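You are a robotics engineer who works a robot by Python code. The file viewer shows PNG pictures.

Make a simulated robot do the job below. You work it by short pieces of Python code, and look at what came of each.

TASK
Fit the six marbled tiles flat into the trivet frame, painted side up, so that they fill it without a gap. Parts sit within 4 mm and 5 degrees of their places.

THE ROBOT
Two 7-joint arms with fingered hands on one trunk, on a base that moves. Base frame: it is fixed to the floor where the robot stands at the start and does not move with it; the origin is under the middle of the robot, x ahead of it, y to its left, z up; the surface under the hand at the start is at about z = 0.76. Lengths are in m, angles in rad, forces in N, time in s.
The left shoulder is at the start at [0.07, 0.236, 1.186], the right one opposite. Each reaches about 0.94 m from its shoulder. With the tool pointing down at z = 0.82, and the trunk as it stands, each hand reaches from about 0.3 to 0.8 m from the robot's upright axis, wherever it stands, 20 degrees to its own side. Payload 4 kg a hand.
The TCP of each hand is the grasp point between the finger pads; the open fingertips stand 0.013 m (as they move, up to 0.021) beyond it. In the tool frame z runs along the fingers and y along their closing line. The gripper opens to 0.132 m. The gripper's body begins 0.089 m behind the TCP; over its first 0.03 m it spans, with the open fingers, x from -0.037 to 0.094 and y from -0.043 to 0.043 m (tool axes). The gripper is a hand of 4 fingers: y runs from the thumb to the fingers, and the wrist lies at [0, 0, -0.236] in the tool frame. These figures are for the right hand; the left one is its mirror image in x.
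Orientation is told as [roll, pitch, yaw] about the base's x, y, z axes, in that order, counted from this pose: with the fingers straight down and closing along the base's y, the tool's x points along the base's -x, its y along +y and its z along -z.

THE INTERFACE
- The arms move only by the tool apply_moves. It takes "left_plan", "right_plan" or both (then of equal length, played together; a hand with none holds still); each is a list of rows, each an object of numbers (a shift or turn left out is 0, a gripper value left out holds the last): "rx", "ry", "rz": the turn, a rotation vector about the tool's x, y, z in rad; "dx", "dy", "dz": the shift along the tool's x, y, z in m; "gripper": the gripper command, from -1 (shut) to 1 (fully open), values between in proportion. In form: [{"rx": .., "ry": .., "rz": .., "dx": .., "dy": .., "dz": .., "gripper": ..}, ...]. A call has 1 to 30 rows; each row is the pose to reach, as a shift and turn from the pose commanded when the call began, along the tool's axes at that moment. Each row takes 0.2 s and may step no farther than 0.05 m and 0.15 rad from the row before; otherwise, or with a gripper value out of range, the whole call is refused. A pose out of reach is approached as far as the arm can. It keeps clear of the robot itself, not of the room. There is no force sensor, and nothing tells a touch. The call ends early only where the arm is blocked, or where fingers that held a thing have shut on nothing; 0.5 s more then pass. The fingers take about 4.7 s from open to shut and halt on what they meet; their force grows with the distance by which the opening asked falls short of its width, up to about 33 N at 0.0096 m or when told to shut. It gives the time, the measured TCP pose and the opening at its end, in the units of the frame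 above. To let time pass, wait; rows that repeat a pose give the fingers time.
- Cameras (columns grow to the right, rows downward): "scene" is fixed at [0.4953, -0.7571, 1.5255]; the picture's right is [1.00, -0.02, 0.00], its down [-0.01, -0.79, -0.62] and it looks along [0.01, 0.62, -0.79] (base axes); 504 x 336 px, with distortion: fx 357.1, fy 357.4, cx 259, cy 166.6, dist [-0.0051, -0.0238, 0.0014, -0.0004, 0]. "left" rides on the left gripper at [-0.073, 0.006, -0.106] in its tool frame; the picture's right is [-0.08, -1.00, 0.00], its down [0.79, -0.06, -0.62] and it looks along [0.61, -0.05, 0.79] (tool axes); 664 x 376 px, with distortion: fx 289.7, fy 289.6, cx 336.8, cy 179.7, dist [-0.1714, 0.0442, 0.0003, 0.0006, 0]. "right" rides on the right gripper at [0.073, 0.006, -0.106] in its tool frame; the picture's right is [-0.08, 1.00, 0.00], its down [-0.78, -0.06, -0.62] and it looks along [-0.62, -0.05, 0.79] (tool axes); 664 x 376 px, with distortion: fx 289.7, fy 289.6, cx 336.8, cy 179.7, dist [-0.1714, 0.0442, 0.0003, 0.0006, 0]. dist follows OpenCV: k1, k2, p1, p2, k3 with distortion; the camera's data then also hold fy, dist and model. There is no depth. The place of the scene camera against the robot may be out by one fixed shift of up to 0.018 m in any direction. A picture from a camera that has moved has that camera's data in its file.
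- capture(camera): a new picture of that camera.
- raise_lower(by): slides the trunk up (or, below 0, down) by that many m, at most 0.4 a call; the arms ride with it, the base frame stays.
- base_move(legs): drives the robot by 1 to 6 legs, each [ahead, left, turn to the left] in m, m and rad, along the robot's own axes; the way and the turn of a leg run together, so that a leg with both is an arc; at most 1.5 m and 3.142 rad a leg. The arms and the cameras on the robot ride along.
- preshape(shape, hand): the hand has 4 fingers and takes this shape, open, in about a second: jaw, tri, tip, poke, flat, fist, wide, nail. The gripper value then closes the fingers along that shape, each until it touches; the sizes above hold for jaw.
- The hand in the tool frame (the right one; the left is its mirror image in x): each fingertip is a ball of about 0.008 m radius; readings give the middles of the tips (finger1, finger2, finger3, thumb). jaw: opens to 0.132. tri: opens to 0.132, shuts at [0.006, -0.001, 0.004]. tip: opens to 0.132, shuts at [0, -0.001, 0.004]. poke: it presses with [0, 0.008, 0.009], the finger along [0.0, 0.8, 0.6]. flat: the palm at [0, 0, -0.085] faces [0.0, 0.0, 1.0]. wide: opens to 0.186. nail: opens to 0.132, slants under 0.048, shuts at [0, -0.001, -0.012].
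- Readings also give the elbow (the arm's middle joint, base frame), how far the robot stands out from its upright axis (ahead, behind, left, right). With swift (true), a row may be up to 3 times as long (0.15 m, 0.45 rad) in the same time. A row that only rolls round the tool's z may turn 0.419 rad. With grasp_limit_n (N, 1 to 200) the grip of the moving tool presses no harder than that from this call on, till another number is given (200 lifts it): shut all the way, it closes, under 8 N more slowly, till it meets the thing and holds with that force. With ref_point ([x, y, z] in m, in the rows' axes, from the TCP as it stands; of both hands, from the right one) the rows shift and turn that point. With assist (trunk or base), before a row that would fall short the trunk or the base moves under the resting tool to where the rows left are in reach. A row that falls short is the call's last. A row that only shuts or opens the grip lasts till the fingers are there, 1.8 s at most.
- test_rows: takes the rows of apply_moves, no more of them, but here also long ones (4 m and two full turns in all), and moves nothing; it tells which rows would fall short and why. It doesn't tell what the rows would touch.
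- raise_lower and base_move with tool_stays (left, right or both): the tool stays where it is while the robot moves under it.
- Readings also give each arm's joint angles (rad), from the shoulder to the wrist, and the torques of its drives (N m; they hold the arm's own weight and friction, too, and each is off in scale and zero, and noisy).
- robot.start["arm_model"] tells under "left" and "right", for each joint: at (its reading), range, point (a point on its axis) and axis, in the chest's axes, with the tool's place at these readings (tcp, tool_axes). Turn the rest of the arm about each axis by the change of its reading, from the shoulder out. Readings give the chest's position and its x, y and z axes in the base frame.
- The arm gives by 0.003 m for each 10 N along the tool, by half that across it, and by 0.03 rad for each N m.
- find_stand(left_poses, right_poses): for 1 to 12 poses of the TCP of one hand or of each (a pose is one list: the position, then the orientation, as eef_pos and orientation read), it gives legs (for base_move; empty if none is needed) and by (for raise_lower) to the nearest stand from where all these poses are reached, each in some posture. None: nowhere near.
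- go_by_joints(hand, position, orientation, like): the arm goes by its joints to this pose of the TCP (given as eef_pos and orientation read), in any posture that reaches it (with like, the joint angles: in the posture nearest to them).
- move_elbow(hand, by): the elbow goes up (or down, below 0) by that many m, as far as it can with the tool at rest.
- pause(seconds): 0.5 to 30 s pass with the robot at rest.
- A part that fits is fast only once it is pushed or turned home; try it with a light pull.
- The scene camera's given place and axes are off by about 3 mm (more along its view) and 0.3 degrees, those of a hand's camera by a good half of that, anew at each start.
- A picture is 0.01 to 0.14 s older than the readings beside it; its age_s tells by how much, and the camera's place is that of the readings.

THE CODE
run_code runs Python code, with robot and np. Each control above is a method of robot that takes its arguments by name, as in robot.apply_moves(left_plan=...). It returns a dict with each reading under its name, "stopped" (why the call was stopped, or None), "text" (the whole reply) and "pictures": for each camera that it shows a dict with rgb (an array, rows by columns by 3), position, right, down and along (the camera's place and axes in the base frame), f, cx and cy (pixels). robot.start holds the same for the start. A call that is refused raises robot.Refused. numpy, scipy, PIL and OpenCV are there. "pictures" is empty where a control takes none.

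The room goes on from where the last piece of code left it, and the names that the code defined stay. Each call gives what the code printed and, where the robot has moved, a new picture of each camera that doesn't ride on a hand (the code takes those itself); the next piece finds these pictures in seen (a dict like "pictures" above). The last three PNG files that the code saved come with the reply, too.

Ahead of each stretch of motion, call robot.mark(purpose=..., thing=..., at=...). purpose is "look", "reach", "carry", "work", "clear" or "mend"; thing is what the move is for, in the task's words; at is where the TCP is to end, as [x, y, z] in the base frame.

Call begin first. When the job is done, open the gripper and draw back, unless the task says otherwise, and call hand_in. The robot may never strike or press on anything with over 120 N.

Request:
begin()

```text
The code runs in /workdir/runs/start0.
t: 0.0
left_eef_pos: [0.6084, 0.059, 1.0168]
left_orientation: [0.001, 0.002, 0.001]
left_grip_width: 0.1317
left_shape: jaw
left_fingertips: [[-0.0225, 0.0745, 0.0045], [-0.0005, 0.074, 0.0051], [0.0231, 0.0746, 0.0048], [-0.0002, -0.0759, 0.0037]]
left_joint angles: [2.077, 0.119, -2.018, 1.223, -1.395, 0.597, -2.098]
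left_joint torques: [21.96, 0.57, 9.86, -5.42, 0.16, -0.11, 0.3]
left_elbow: [0.3837, 0.2494, 1.3424]
right_eef_pos: [0.4066, -0.3359, 1.0597]
right_orientation: [0.001, 0.002, 0.0]
right_grip_width: 0.1317
right_shape: jaw
right_fingertips: [[0.0235, 0.0737, 0.005], [0.0, 0.0742, 0.0045], [-0.0236, 0.073, 0.0049], [-0.0002, -0.0752, 0.0043]]
right_joint angles: [-0.209, 2.316, 0.449, 2.19, -1.203, 0.656, 1.0]
right_joint torques: [11.89, 6.99, 7.27, -5.11, -0.07, -0.04, 0.04]
right_elbow: [0.1478, -0.4828, 1.4186]
trunk travel left (down, up): [-0.665, 0.275]
robot x, y, heading: [0.0005, 0.0031, -0.002]
stands out: [0.709, 0.288, 0.328, 0.567]
chest position: [0.0034, -0.0015, 1.1843]
chest axes: [[1.0, 0.0, -0.0034], [0.0, 1.0, 0.0012], [0.0034, -0.0012, 1.0]]
at 0 s; pictures: scene
```

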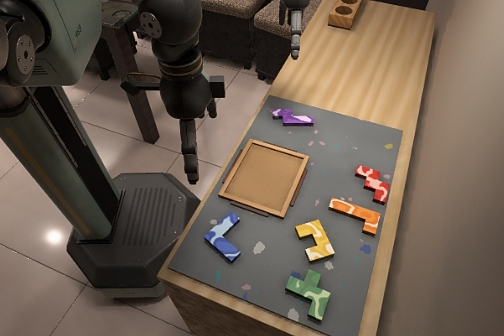

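```python
from PIL import Image
import cv2
print(robot.start.keys())
P={}
for c in ['scene','left','right']:
    r=robot.capture(camera=c)
    p=r['pictures'][c]; P[c]=p
    print(c,{k:v for k,v in p.items() if k!='rgb'})
    im=Image.fromarray(p['rgb']); s=3 if c=='scene' else 2
    im.resize((im.width*s,im.height*s),Image.LANCZOS).save(c+'.png')
print(robot.start['arm_model'])
```

```text
dict_keys(['stopped', 'text', 't', 'left_eef_pos', 'left_orientation', 'left_grip_width', 'left_shape', 'left_fingertips', 'left_joint angles', 'left_joint torques', 'left_elbow', 'right_eef_pos', 'right_orientation', 'right_grip_width', 'right_shape', 'right_fingertips', 'right_joint angles', 'right_joint torques', 'right_elbow', 'trunk travel left (down, up)', 'robot x, y, heading', 'stands out', 'chest position', 'chest axes', 'pictures', 'arm_model'])
scene {'position': array([ 0.4953, -0.7571,  1.5255]), 'right': array([ 0.9998, -0.0183,  0.    ]), 'down': array([-0.0144, -0.7864, -0.6175]), 'along': array([ 0.0113,  0.6174, -0.7866]), 'f': 357.1, 'cx': 259.0, 'cy': 166.6, 'fy': 357.4, 'dist': array([-0.0051, -0.0238,  0.0014, -0.0004,  0.    ]), 'model': 'radial', 'age_s': 0.048}
left {'position': array([0.6828, 0.0633, 1.1229]), 'right': array([ 0.0784, -0.9969, -0.003 ]), 'down': array([-0.7843, -0.0635,  0.6171]), 'along': array([-0.6154, -0.0461, -0.7868]), 'f': 289.7, 'cx': 336.8, 'cy': 179.7, 'fy': 289.6, 'dist': array([-0.1714,  0.0442,  0.0003,  0.0006,  0.    ]), 'model': 'radial', 'age_s': 0.043}
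right {'position': array([ 0.3339, -0.3305,  1.1649]), 'right': array([7.73e-02, 9.97e-01, 9.00e-04]), 'down': array([ 0.7861, -0.0615,  0.6151]), 'along': array([ 0.6133, -0.0468, -0.7884]), 'f': 289.7, 'cx': 336.8, 'cy': 179.7, 'fy': 289.6, 'dist': array([-0.1714,  0.0442,  0.0003,  0.0006,  0.    ]), 'model': 'radial', 'age_s': 0.041}
{'left': {'at': [2.07694, 0.11868, -2.01795, 1.224, -1.39469, 0.5969, -2.09719], 'range': [[-1.15192, 2.96706], [-0.40143, 2.56563], [-2.56563, 2.56563], [0.03491, 2.51327], [-1.46608, 1.46608], [-2.00713, 2.00713], [-3.00197, 3.00197]], 'point': [[0.066, 0.1637, 0.0003], [0.066, 0.2369, 0.0002], [0.1563, 0.2493, 0.0507], [0.3766, 0.2501, 0.1582], [0.5617, 0.0385, 0.1367], [0.6002, 0.0606, 0.0719], [0.6005, 0.0605, 0.0169]], 'axis': [[0.0, -1.0, 0.0012], [-0.4878, 0.001, 0.8729], [-0.8668, -0.119, -0.4842], [0.3952, 0.4284, -0.8126], [-0.7119, -0.4163, -0.5656], [-0.5024, 0.8646, -0.0041], [-0.0057, 0.0014, 1.0]], 'slides': [False, False, False, False, False, False, False], 'tcp': [0.6015, 0.0602, -0.1644], 'tool_axes': [[-1.0, 0.0, -0.0057], [0.0, 1.0, -0.0014], [0.0057, -0.0014, -1.0]]}, 'right': {'at': [-0.21031, 2.31553, 0.44855, 2.19074, -1.20183, 0.65572, 1.00077], 'range': [[-1.15192, 2.96706], [-0.40143, 2.56563], [-2.56563, 2.56563], [0.03491, 2.51327], [-1.46608, 1.46608], [-2.00713, 2.00713], [-3.00197, 3.00197]], 'point': [[0.066, -0.1608, 0.0007], [0.066, -0.2341, 0.0008], [0.0805, -0.3106, 0.07], [0.1441, -0.48, 0.2355], [0.3583, -0.3068, 0.1755], [0.3989, -0.3327, 0.1136], [0.3992, -0.3328, 0.0586]], 'axis': [[0.0, -1.0, 0.0012], [-0.9787, 0.0002, 0.2054], [0.1392, -0.7344, 0.6643], [-0.2883, 0.6117, 0.7367], [0.6638, -0.4269, 0.6142], [0.5398, 0.8418, 0.0017], [0.0057, -0.0016, -1.0]], 'slides': [False, False, False, False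, False, False, False], 'tcp': [0.4003, -0.3331, -0.1228], 'tool_axes': [[-1.0, 0.0001, -0.0057], [0.0001, 1.0, -0.0016], [0.0057, -0.0016, -1.0]]}}
at 0 s; pictures: scene.png, left.png, right.png
```

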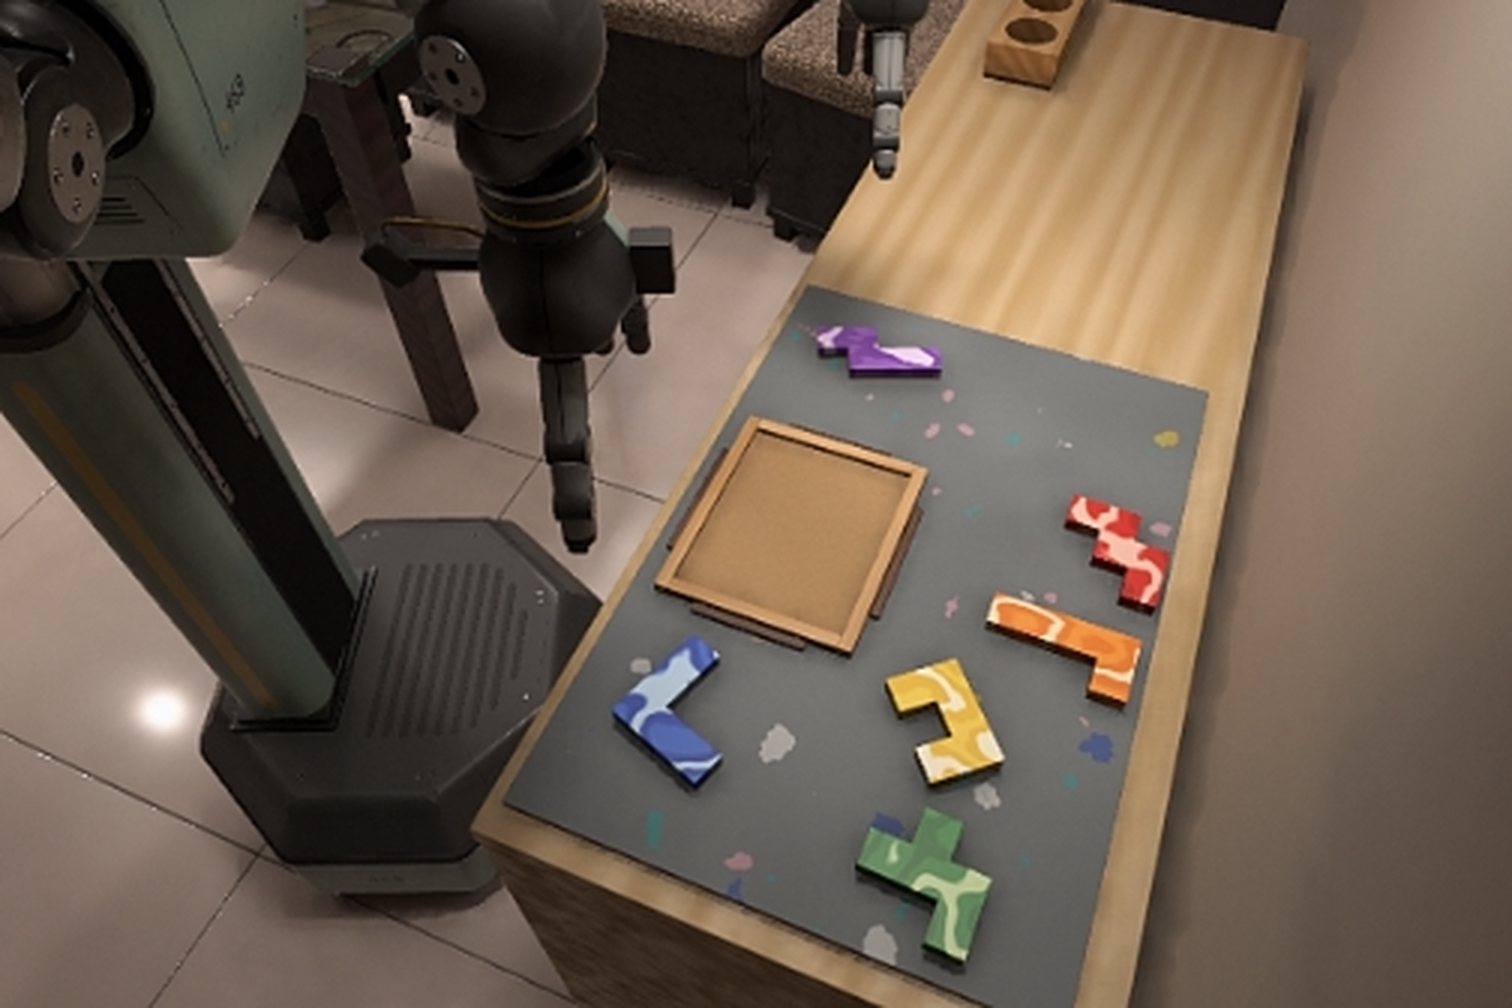

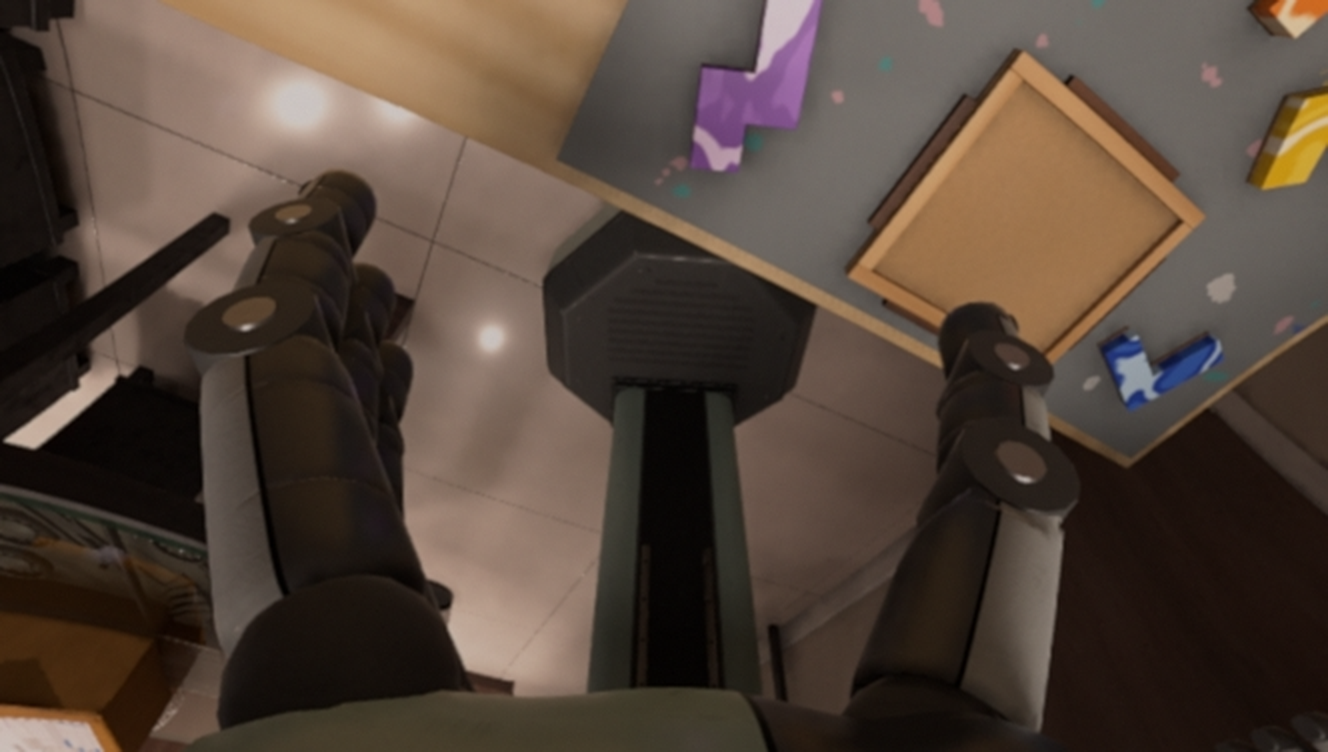

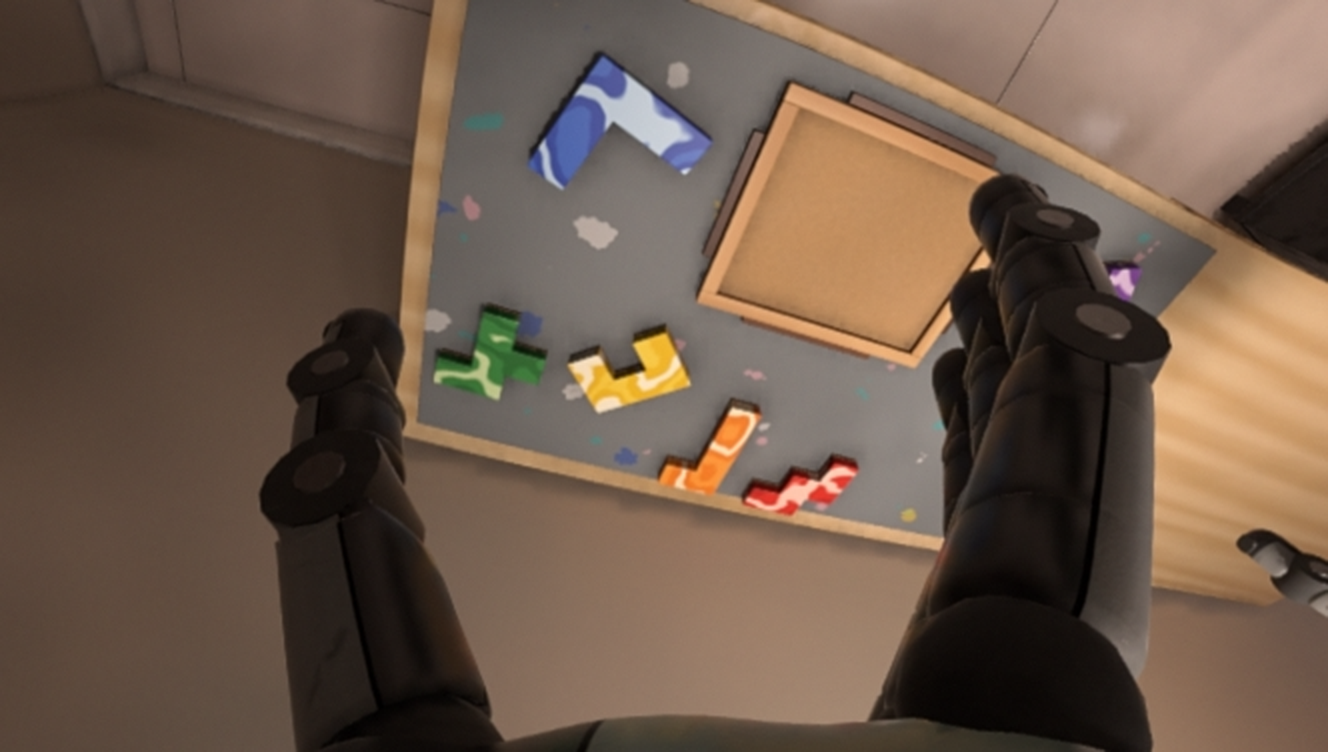

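```python
def proj(p,X):
    X=np.asarray(X,float); d=X-p['position']
    R=np.array([p['right'],p['down'],p['along']])
    c=d@R.T
    x=c[...,0]/c[...,2]; y=c[...,1]/c[...,2]
    k1,k2,p1,p2,k3=p['dist']; r2=x*x+y*y
    g=1+k1*r2+k2*r2**2+k3*r2**3
    xd=x*g+2*p1*x*y+p2*(r2+2*x*x); yd=y*g+p1*(r2+2*y*y)+2*p2*x*y
    return np.stack([p['f']*xd+p['cx'],p['fy']*yd+p['cy']],-1)
def ray(p,uv):
    uv=np.asarray(uv,float).reshape(-1,1,2)
    K=np.array([[p['f'],0,p['cx']],[0,p['fy'],p['cy']],[0,0,1]])
    n=cv2.undistortPointsIter(uv,K,np.array(p['dist']),None,None,(3,100,1e-10)).reshape(-1,2)
    R=np.array([p['right'],p['down'],p['along']])
    return np.c_[n,np.ones(len(n))]@R
def onz(p,uv,z):
    d=ray(p,uv); t=(z-p['position'][2])/d[:,2]
    return p['position']+d*t[:,None]
def ortho(p,z,x0=0.3,x1=0.95,y0=-0.6,y1=0.15,res=0.0005):
    xs=np.arange(x0,x1,res); ys=np.arange(y1,y0,-res)
    X,Y=np.meshgrid(xs,ys)
    uv=proj(p,np.stack([X,Y,np.full_like(X,z)],-1)).astype(np.float32)
    return cv2.remap(p['rgb'],uv[...,0],uv[...,1],cv2.INTER_CUBIC)
def grid(im,x0=0.3,x1=0.95,y0=-0.6,y1=0.15,res=0.0005,step=0.05):
    im=im.copy()
    for x in np.arange(np.ceil(x0/step-1e-6)*step,x1,step):
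        u=int(round((x-x0)/res)); cv2.line(im,(u,0),(u,12),(255,255,255),1); cv2.putText(im,'%.2f'%x,(u+2,24),0,0.45,(255,255,255),1)
        for y in np.arange(np.ceil(y0/step-1e-6)*step,y1,step):
            v=int(round((y1-y)/res)); cv2.drawMarker(im,(u,v),(255,255,255),0,7,1)
    for y in np.arange(np.ceil(y0/step-1e-6)*step,y1,step):
        v=int(round((y1-y)/res)); cv2.putText(im,'%.2f'%y,(2,v-2),0,0.45,(255,255,255),1)
    return im
for c in P:
    Image.fromarray(grid(ortho(P[c],0.772))).save('o_'+c+'.png')
```

```text
at 0 s; pictures: o_scene.png, o_left.png, o_right.png
```

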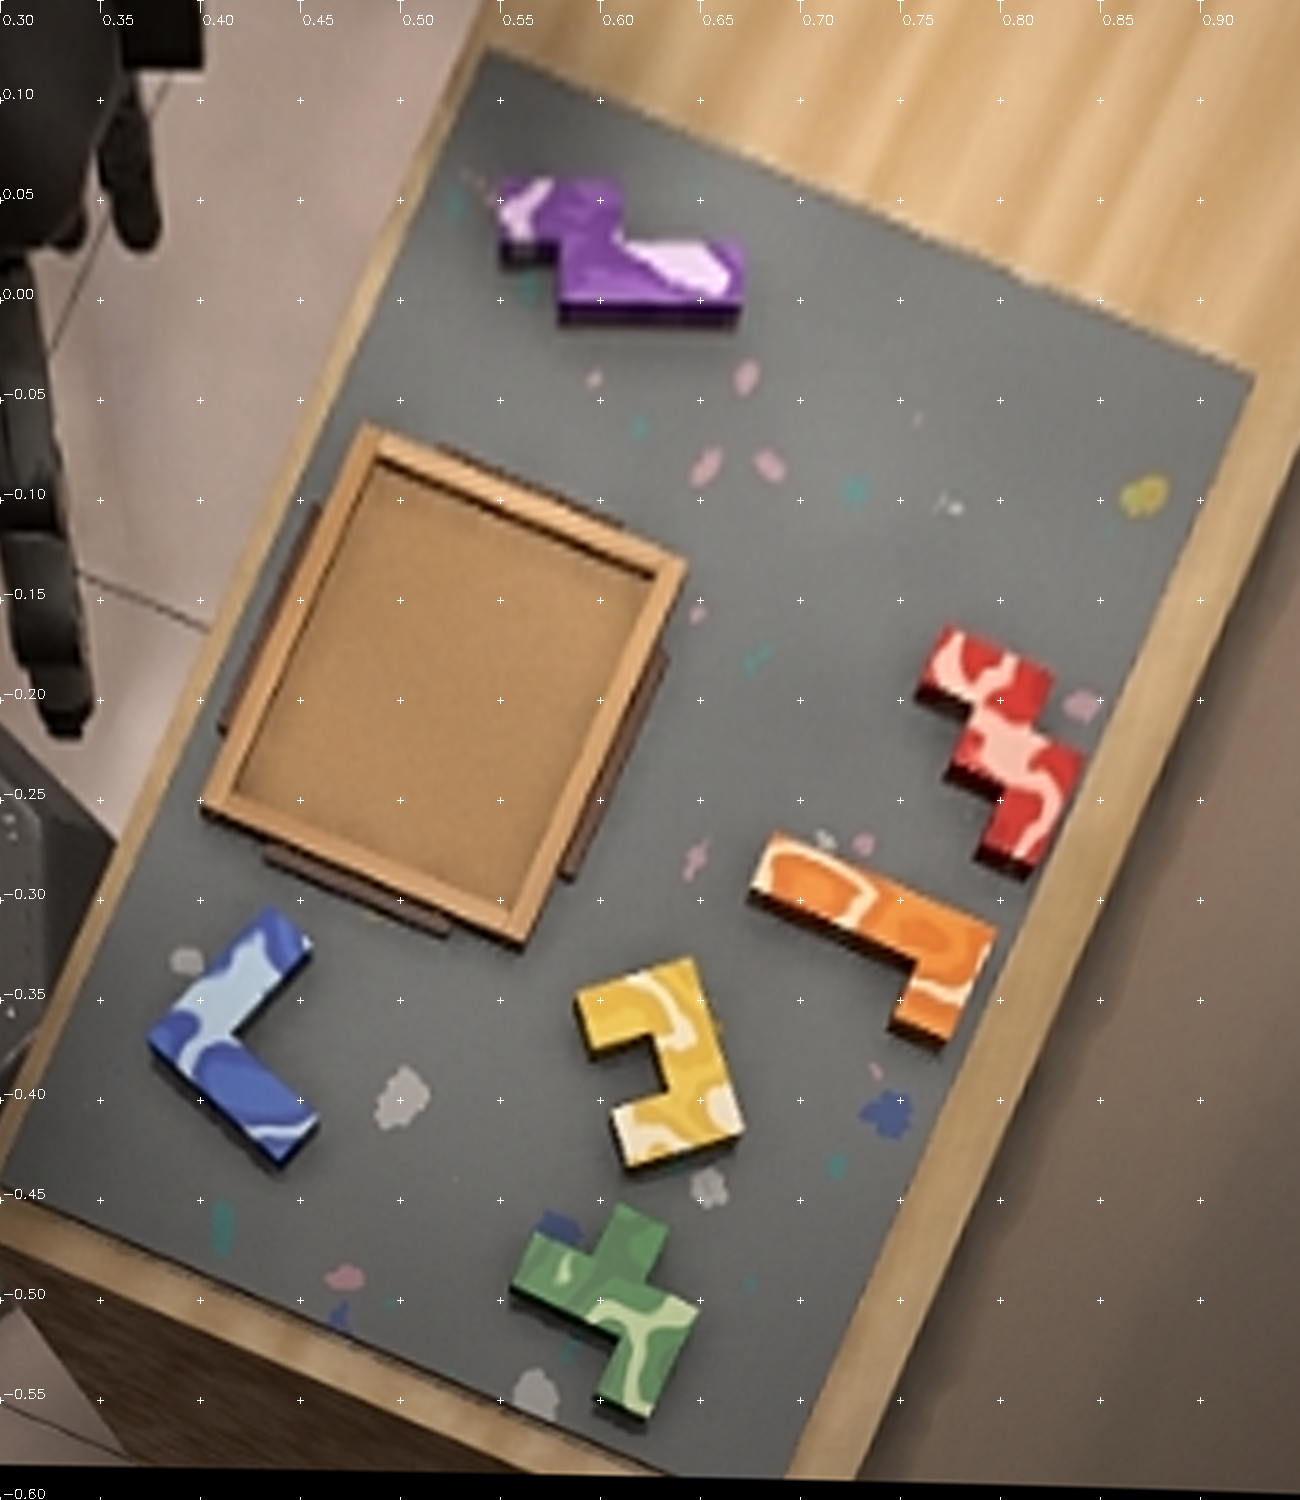

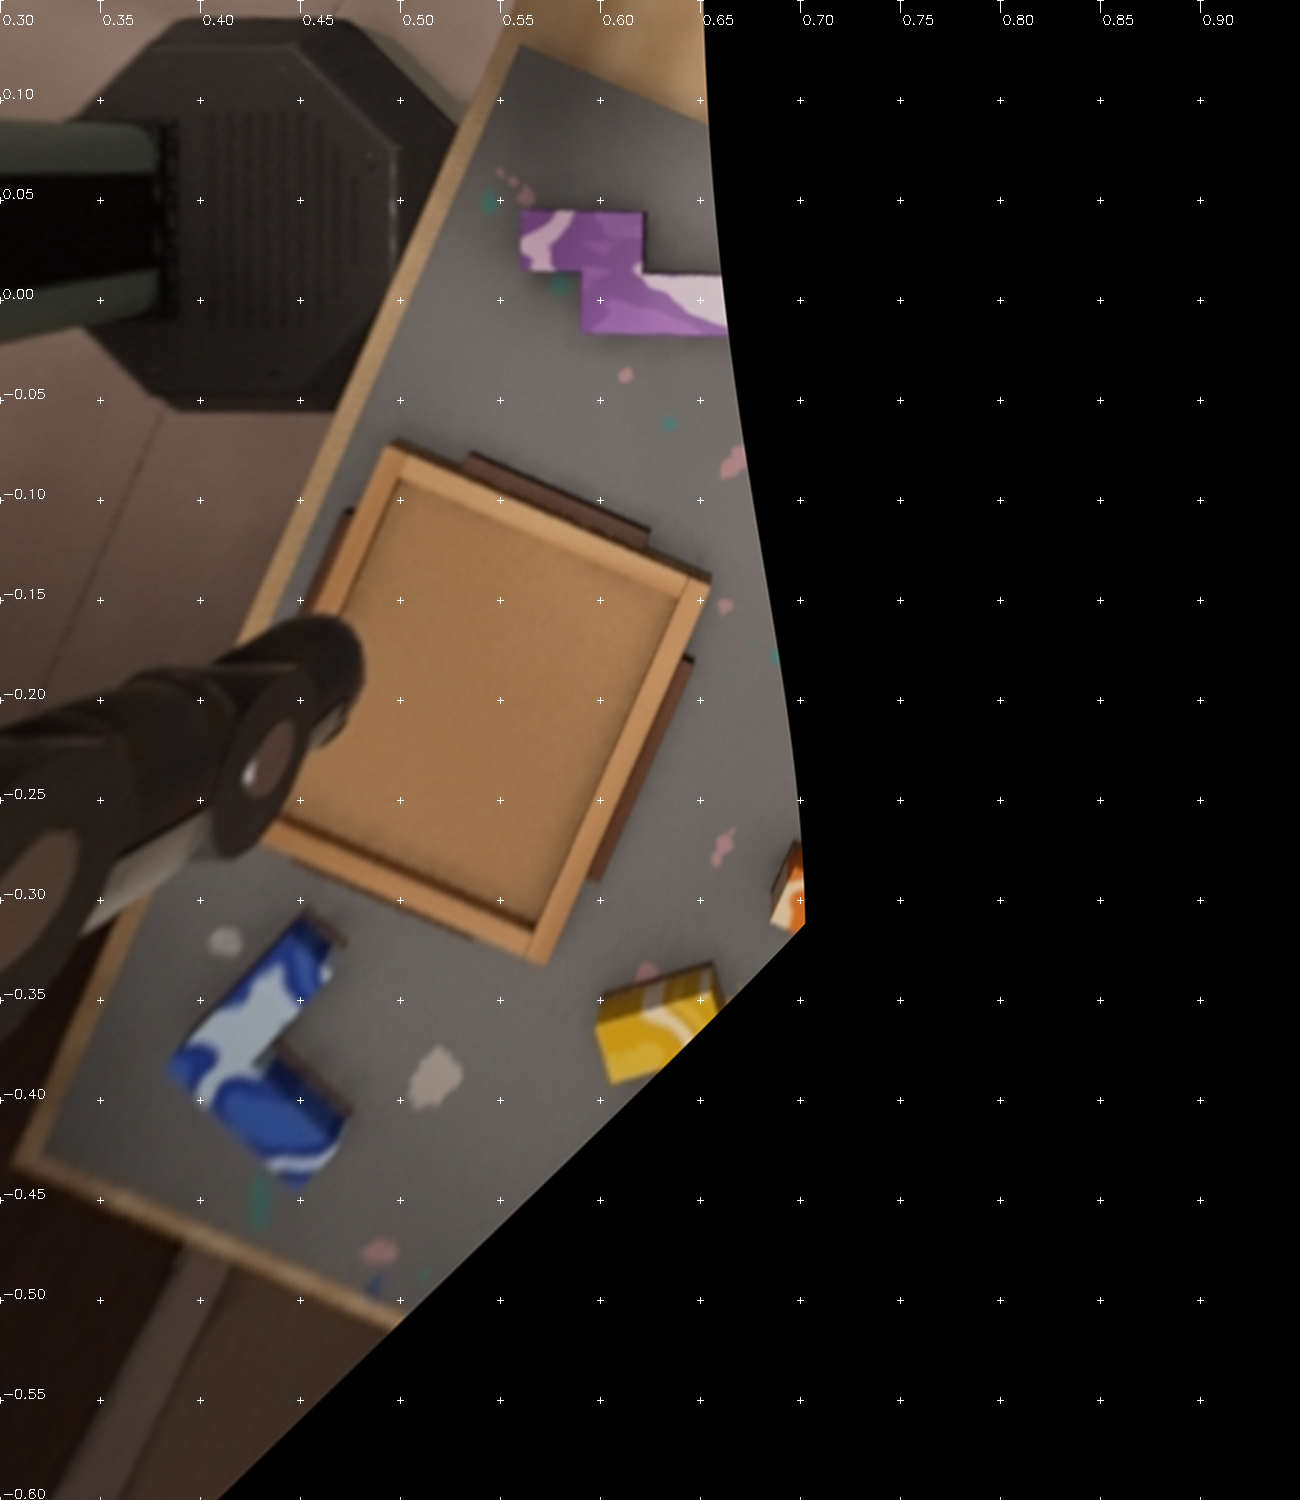

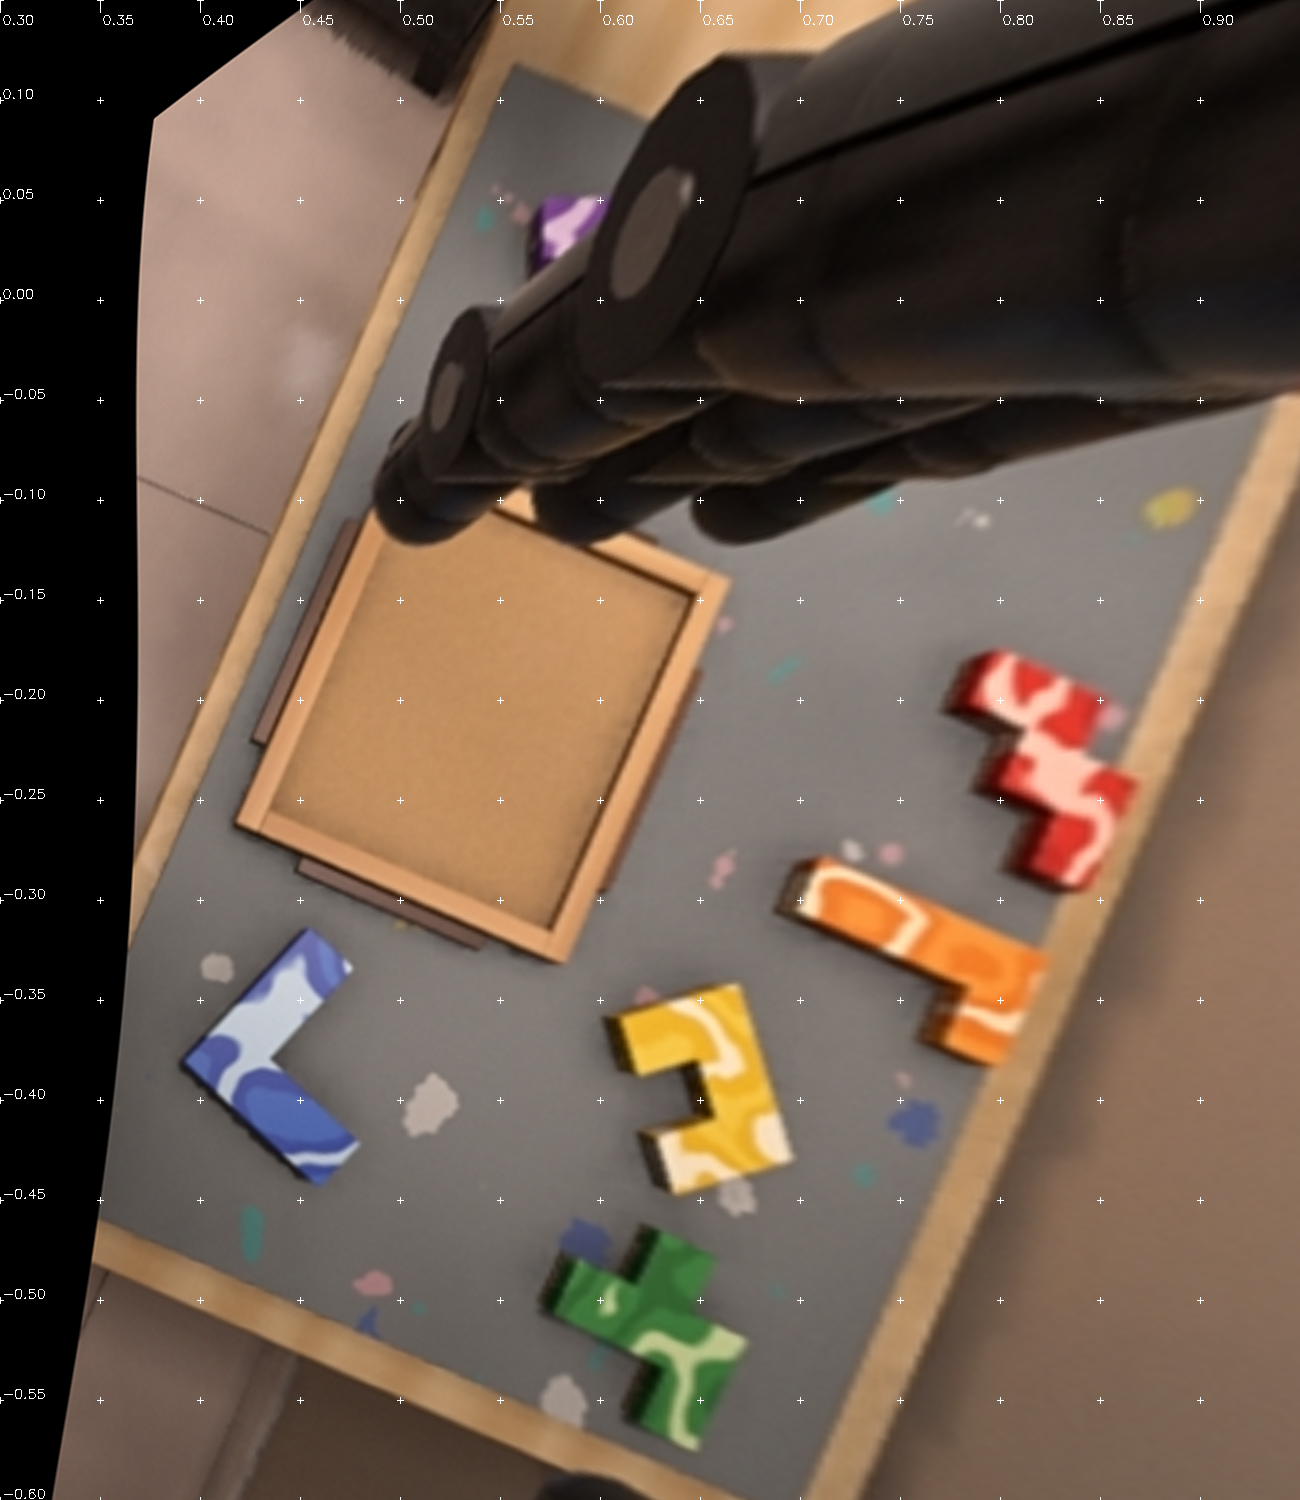

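```python
SH={'N':[(0,1),(1,1),(1,0),(2,0),(3,0)],'W':[(0,2),(1,2),(1,1),(2,1),(2,0)],'L':[(0,1),(1,1),(2,1),(3,1),(3,0)],
'U':[(0,2),(1,2),(1,1),(1,0),(0,0)],'F':[(1,2),(0,1),(1,1),(2,1),(2,0)],'V':[(0,0),(1,0),(2,0),(0,1),(0,2)]}
def rotc(c,k):
    x,y=c
    for _ in range(k%4): x,y=-y,x
    return x,y
sols=[]
def solve(free,left,pl):
    if not left: sols.append(dict(pl)); return
    t=min(free)
    for n in left:
        for k in range(4):
            cs=[rotc(c,k) for c in SH[n]]; m=min(cs)
            cs=[(x-m[0]+t[0],y-m[1]+t[1]) for x,y in cs]
            if all(c in free for c in cs):
                solve(free-set(cs),[q for q in left if q!=n],pl+[(n,(k,cs))])
solve({(x,y) for x in range(5) for y in range(6)},list(SH),[])
for s in sols:
    g={c:n for n in s for c in s[n][1]}
    print({n:s[n][0] for n in s})
    for y in range(5,-1,-1): print(' '.join(g[x,y] for x in range(5)))
def crop(p,u0,v0,u1,v1,s,name,gam=0.7):
    a=(255*(p['rgb'][v0:v1,u0:u1]/255.)**gam).astype(np.uint8)
    Image.fromarray(a).resize(((u1-u0)*s,(v1-v0)*s),Image.BICUBIC).save(name)
def snap(c,n=4):
    ps=[robot.capture(camera=c)['pictures'][c] for _ in range(n)]
    p=dict(ps[0]); p['rgb']=np.round(np.mean([q['rgb'] for q in ps],0)).astype(np.uint8)
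    p['sd']=np.std([q['rgb'].astype(float) for q in ps],0).mean()
    return p
for c in P: P[c]=snap(c); print(P[c]['sd'],P[c]['position'])
crop(P['left'],490,0,664,130,8,'a.png'); crop(P['right'],210,140,440,270,6,'b.png'); crop(P['right'],340,30,510,190,7,'c.png')
```

```text
{'U': 2, 'V': 3, 'N': 0, 'W': 2, 'F': 1, 'L': 3}
V V V F F
V W F F L
V W W F L
U U W W L
U N N L L
U U N N N
{'F': 3, 'L': 1, 'N': 2, 'W': 0, 'V': 1, 'U': 0}
N N N U U
L L N N U
L W W U U
L F W W V
L F F W V
F F V V V
0.6019320948786402 [ 0.4953 -0.7571  1.5255]
2.578008243308799 [0.6828 0.0633 1.1229]
1.9940198520822625 [ 0.3339 -0.3305  1.1649]
at 0 s; pictures: a.png, b.png, c.png
```

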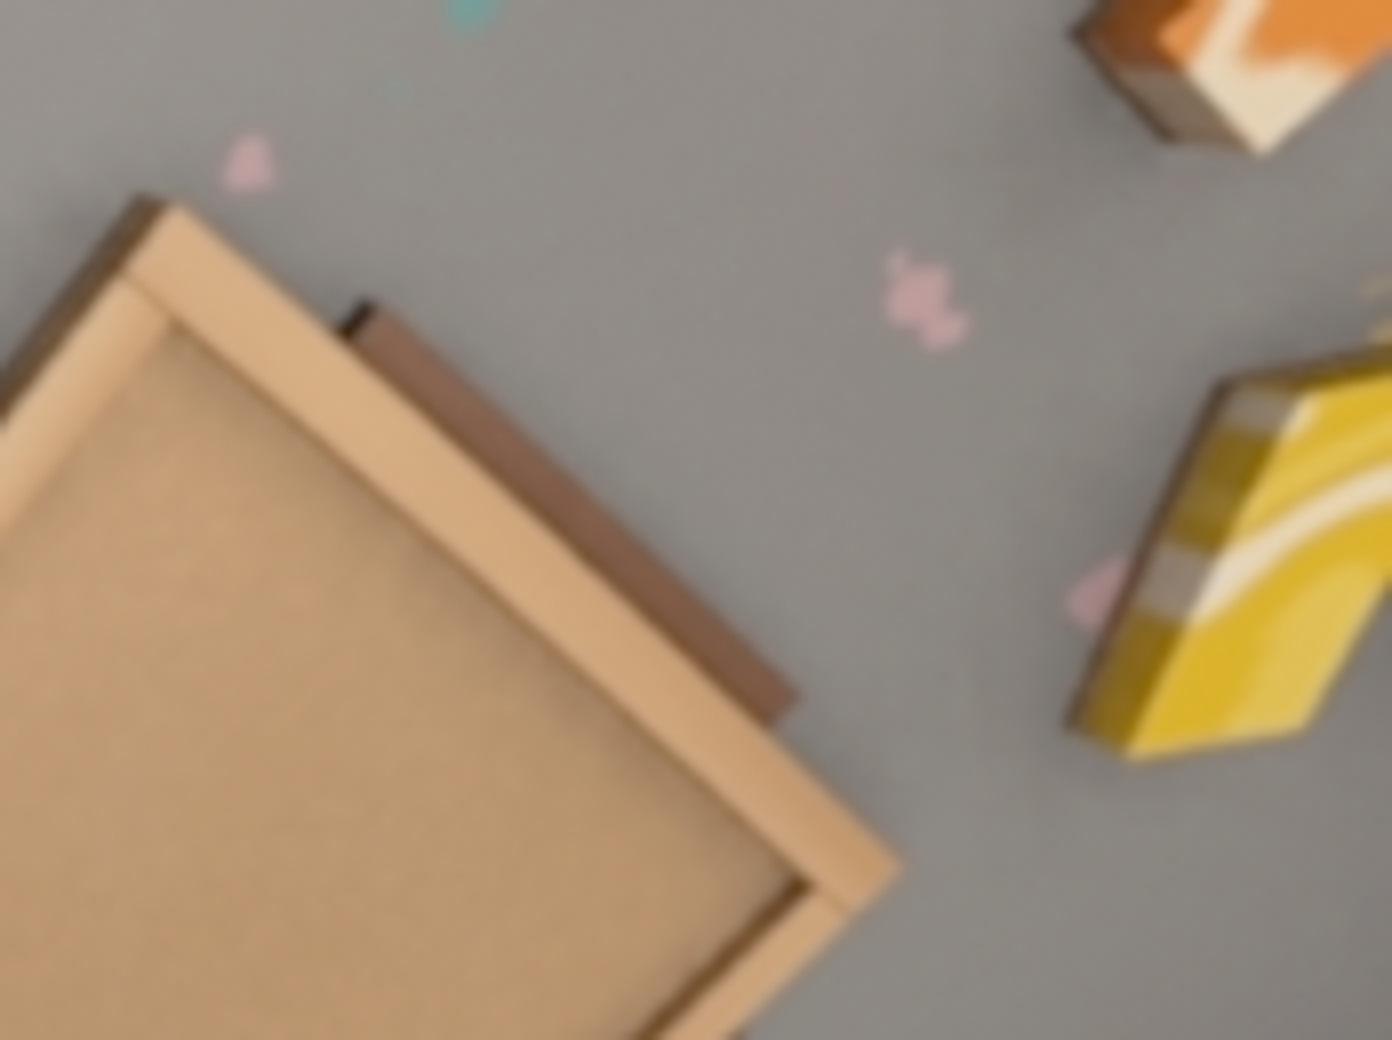

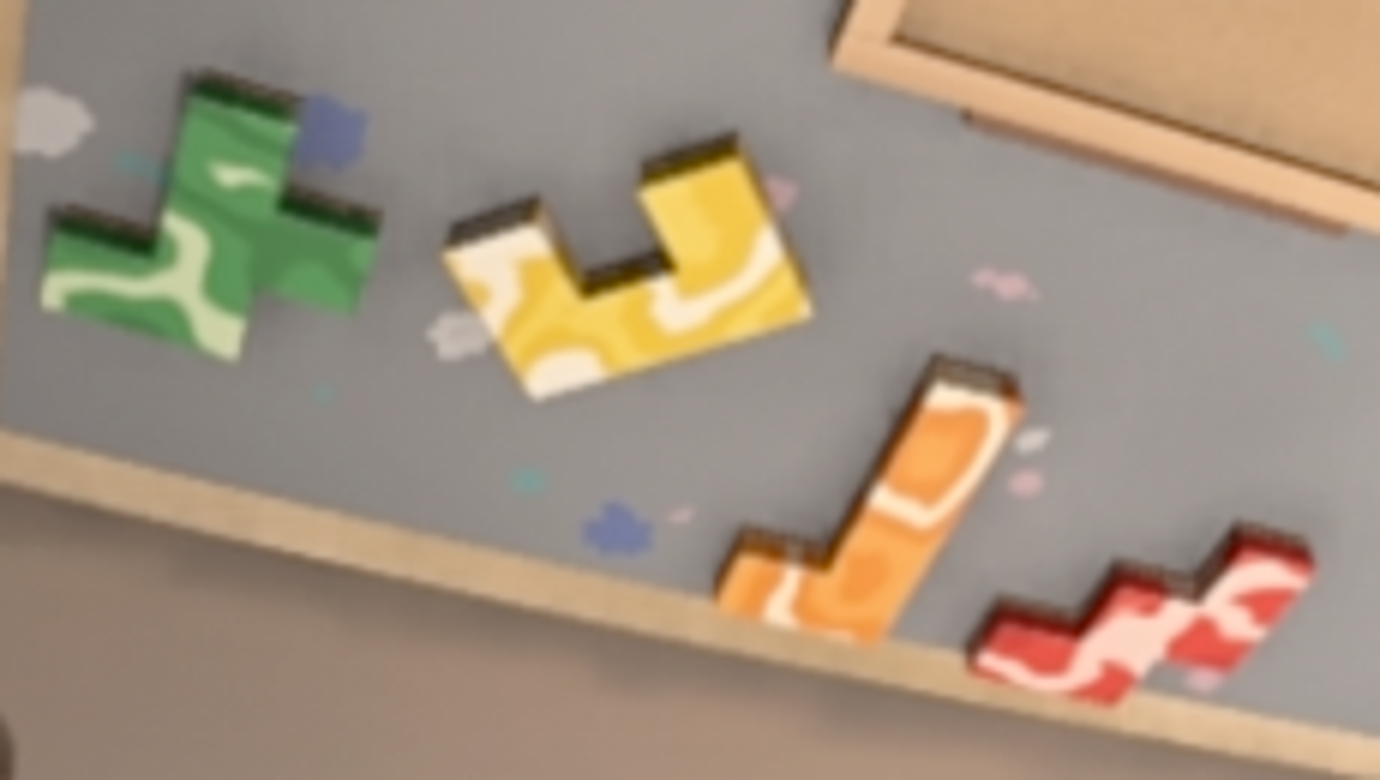

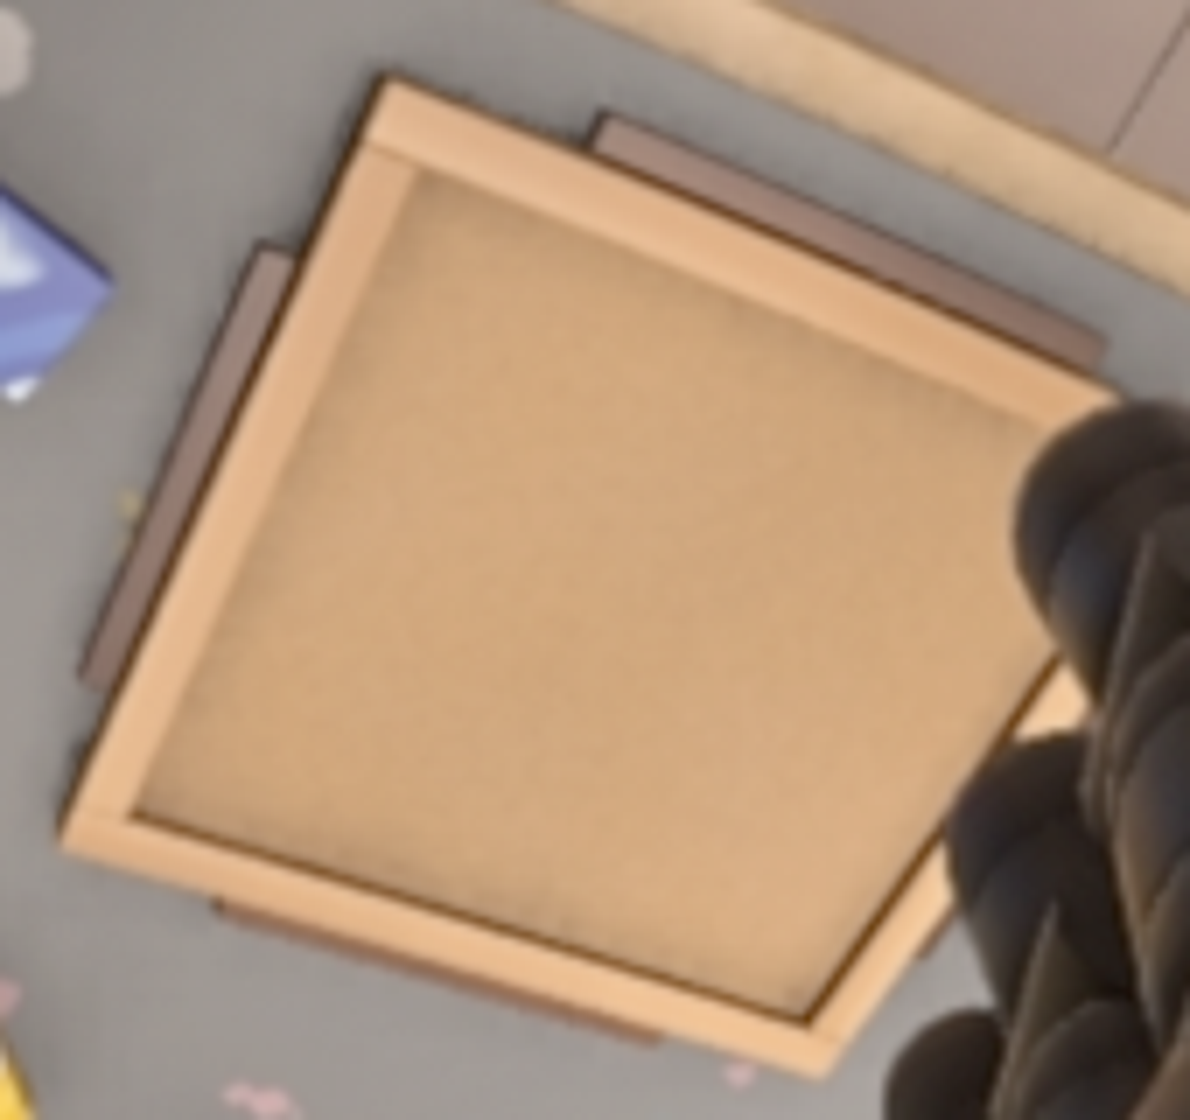

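```python
from scipy.optimize import least_squares
from scipy.spatial.transform import Rotation as Rot, Slerp
from scipy import ndimage as ndi
def o2w(u,v,z=0.772): return np.array([0.3+u*0.0005,0.15-v*0.0005,z])
def blob(p,X,rad=0.012):
    res=0.00025; X=np.array(X,float)
    for it in range(2):
        a=ortho(p,X[2],X[0]-rad,X[0]+rad,X[1]-rad,X[1]+rad,res).astype(float)
        h,w=a.shape[:2]; vv,uu=np.mgrid[:h,:w]; r=np.hypot(uu-rad/res,vv-rad/res)*res
        ring=(r>rad*0.85)&(r<rad)
        bg=np.median(a[ring],0); d=np.linalg.norm(a-bg,axis=2); d[r>rad*0.9]=0
        mx=np.percentile(d[r<rad*0.5],98); lab,n=ndi.label(d>0.35*mx)
        dd=d*(r<rad*0.5); l=lab.flat[np.argmax(dd)]
        wgt=np.clip((d/mx-0.35)/0.3,0,1)*(lab==l)
        X=np.array([X[0]-rad+res*(wgt*uu).sum()/wgt.sum(),X[1]+rad-res*(wgt*vv).sum()/wgt.sum(),X[2]])
    return proj(p,X)
S0={'a':({'scene':(595,378),'left':(626,374)},.009),
'b':({'scene':(640,427),'left':(670,423)},.009),
'c':({'scene':(695,862),'left':(722,848),'right':(722,869)},.016),
'd':({'scene':(402,1098),'left':(436,1077),'right':(430,1105)},.024),
'e':({'scene':(186,961),'left':(225,941),'right':(217,967)},.012),
'f':({'scene':(345,1277),'left':(380,1251),'right':(373,1283)},.013),
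'g':({'scene':(222,1228),'right':(252,1233)},.02),
'h':({'scene':(698,612),'left':(726,606)},.007),
'i':({'scene':(457,205),'left':(490,203),'right':(485,218)},.008),
'j':({'scene':(1145,495),'right':(1170,508)},.02),
'k':({'scene':(886,1113),'right':(915,1123)},.017),
'l':({'scene':(836,1166),'right':(864,1175)},.011),
'm':({'scene':(758,658),'right':(783,669)},.013),
'n':({'scene':(863,843),'right':(891,853)},.009)}
SP={}
for k,(d,rad) in S0.items():
    SP[k]={c:blob(P[c],o2w(*uv),rad) for c,uv in d.items()}
def corr(p,m):
    q=dict(p); R=np.array([p['right'],p['down'],p['along']]).T
    U,_,Vt=np.linalg.svd(R); R=U@Vt
    q['position']=p['position']+R@m[:3]; R2=R@Rot.from_rotvec(m[3:6]).as_matrix()
    q['right'],q['down'],q['along']=R2.T
    return q
cams=['scene','left','right']; ks=list(SP)
def f(x):
    Q={c:corr(P[c],x[6*i:6*i+6]) for i,c in enumerate(cams)}; z=x[18]; r=[]
    for j,k in enumerate(ks):
        for c,uv in SP[k].items(): r+=list((proj(Q[c],[x[19+2*j],x[20+2*j],z])-uv)/0.2)
    r+=list(x[:18]/np.array([.01]*3+[.005]*3+([.002]*3+[.003]*3)*2))
    return np.array(r)
x0=np.r_[np.zeros(18),0.763,np.concatenate([onz(P['scene'],SP[k]['scene'],0.763)[0,:2] for k in ks])]
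s=least_squares(f,x0,x_scale=0.001); np.set_printoptions(precision=4,suppress=True,linewidth=150)
print(s.x[:18].reshape(3,6),s.x[18],s.fun.round(1)); sd=np.sqrt(np.diag(np.linalg.inv(s.jac.T@s.jac))); print(sd[:23])
M={c:s.x[6*i:6*i+6] for i,c in enumerate(cams)}; Q={c:corr(P[c],M[c]) for c in cams}
SPX={k:s.x[19+2*j:21+2*j] for j,k in enumerate(ks)}; ZM=s.x[18]
def tri(obs):
    A=np.zeros((3,3));b=np.zeros(3)
    for q,uv in obs:
        d=ray(q,uv)[0]; d/=np.linalg.norm(d); N=np.eye(3)-np.outer(d,d); A+=N; b+=N@q['position']
    return np.linalg.solve(A,b)
for nm,d in {'Ucorner':{'scene':(575,992),'left':(595,1029),'right':(619,1016)},'U2':{'scene':(593,1050),'left':(611,1085),'right':(637,1076)},'V':{'scene':(312,945),'left':(333,973),'right':(353,968)},'fr':{'scene':(687,563),'left':(712,583),'right':(731,579)},'fr2':{'scene':(524,941),'left':(545,966),'right':(565,964)}}.items():
    print(nm,tri([(Q[c],proj(P[c],o2w(*uv))) for c,uv in d.items()]))
```

```text
[[ 0.0136  0.0058  0.0014  0.0021  0.0002  0.0031]
 [ 0.0007  0.0004 -0.0014 -0.0024  0.0031  0.0008]
 [ 0.0007 -0.0016  0.0002  0.0035  0.0024  0.0017]] 0.7670605823241244 [-0.2  0.5 -0.1 -0.1 -0.5  0.4 -0.1 -0.2 -0.1  0.2 -0.2 -0.1 -0.1  0.2 -0.  -0.  -0.   0.  -0.   0.1 -0.1 -0.1  0.   0.1 -0.   0.1  0.2  0.   0.1
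  0.4  0.1  0.1  0.2 -0.1 -0.1 -0.1 -0.7  0.4 -0.1 -0.3  0.9 -1.2  0.4  0.4  0.2  0.  -0.   0.  -0.   0.   0.2  0.2  0.1 -0.3  0.2  0.2  0.2 -0.3
  0.  -0.  -0.  -0.  -0.  -0.4 -0.3  0.   1.4  0.6  0.1  0.4  0.   0.6  0.3  0.2 -0.7 -0.8  1.   0.3  0.3 -0.8  0.1  1.2  0.8  0.6]
[0.0029 0.0029 0.004  0.0023 0.0027 0.002  0.0018 0.0017 0.0016 0.002  0.0018 0.0018 0.0018 0.0016 0.0016 0.0017 0.0019 0.0017 0.0026 0.0016 0.0016
 0.0016 0.0015]
Ucorner [ 0.5992 -0.356   0.7822]
U2 [ 0.6076 -0.3846  0.782 ]
V [ 0.4702 -0.332   0.7807]
fr [ 0.6562 -0.1413  0.7776]
fr2 [ 0.5743 -0.3298  0.7794]
at 0 s; pictures: none, as the robot has not moved
```

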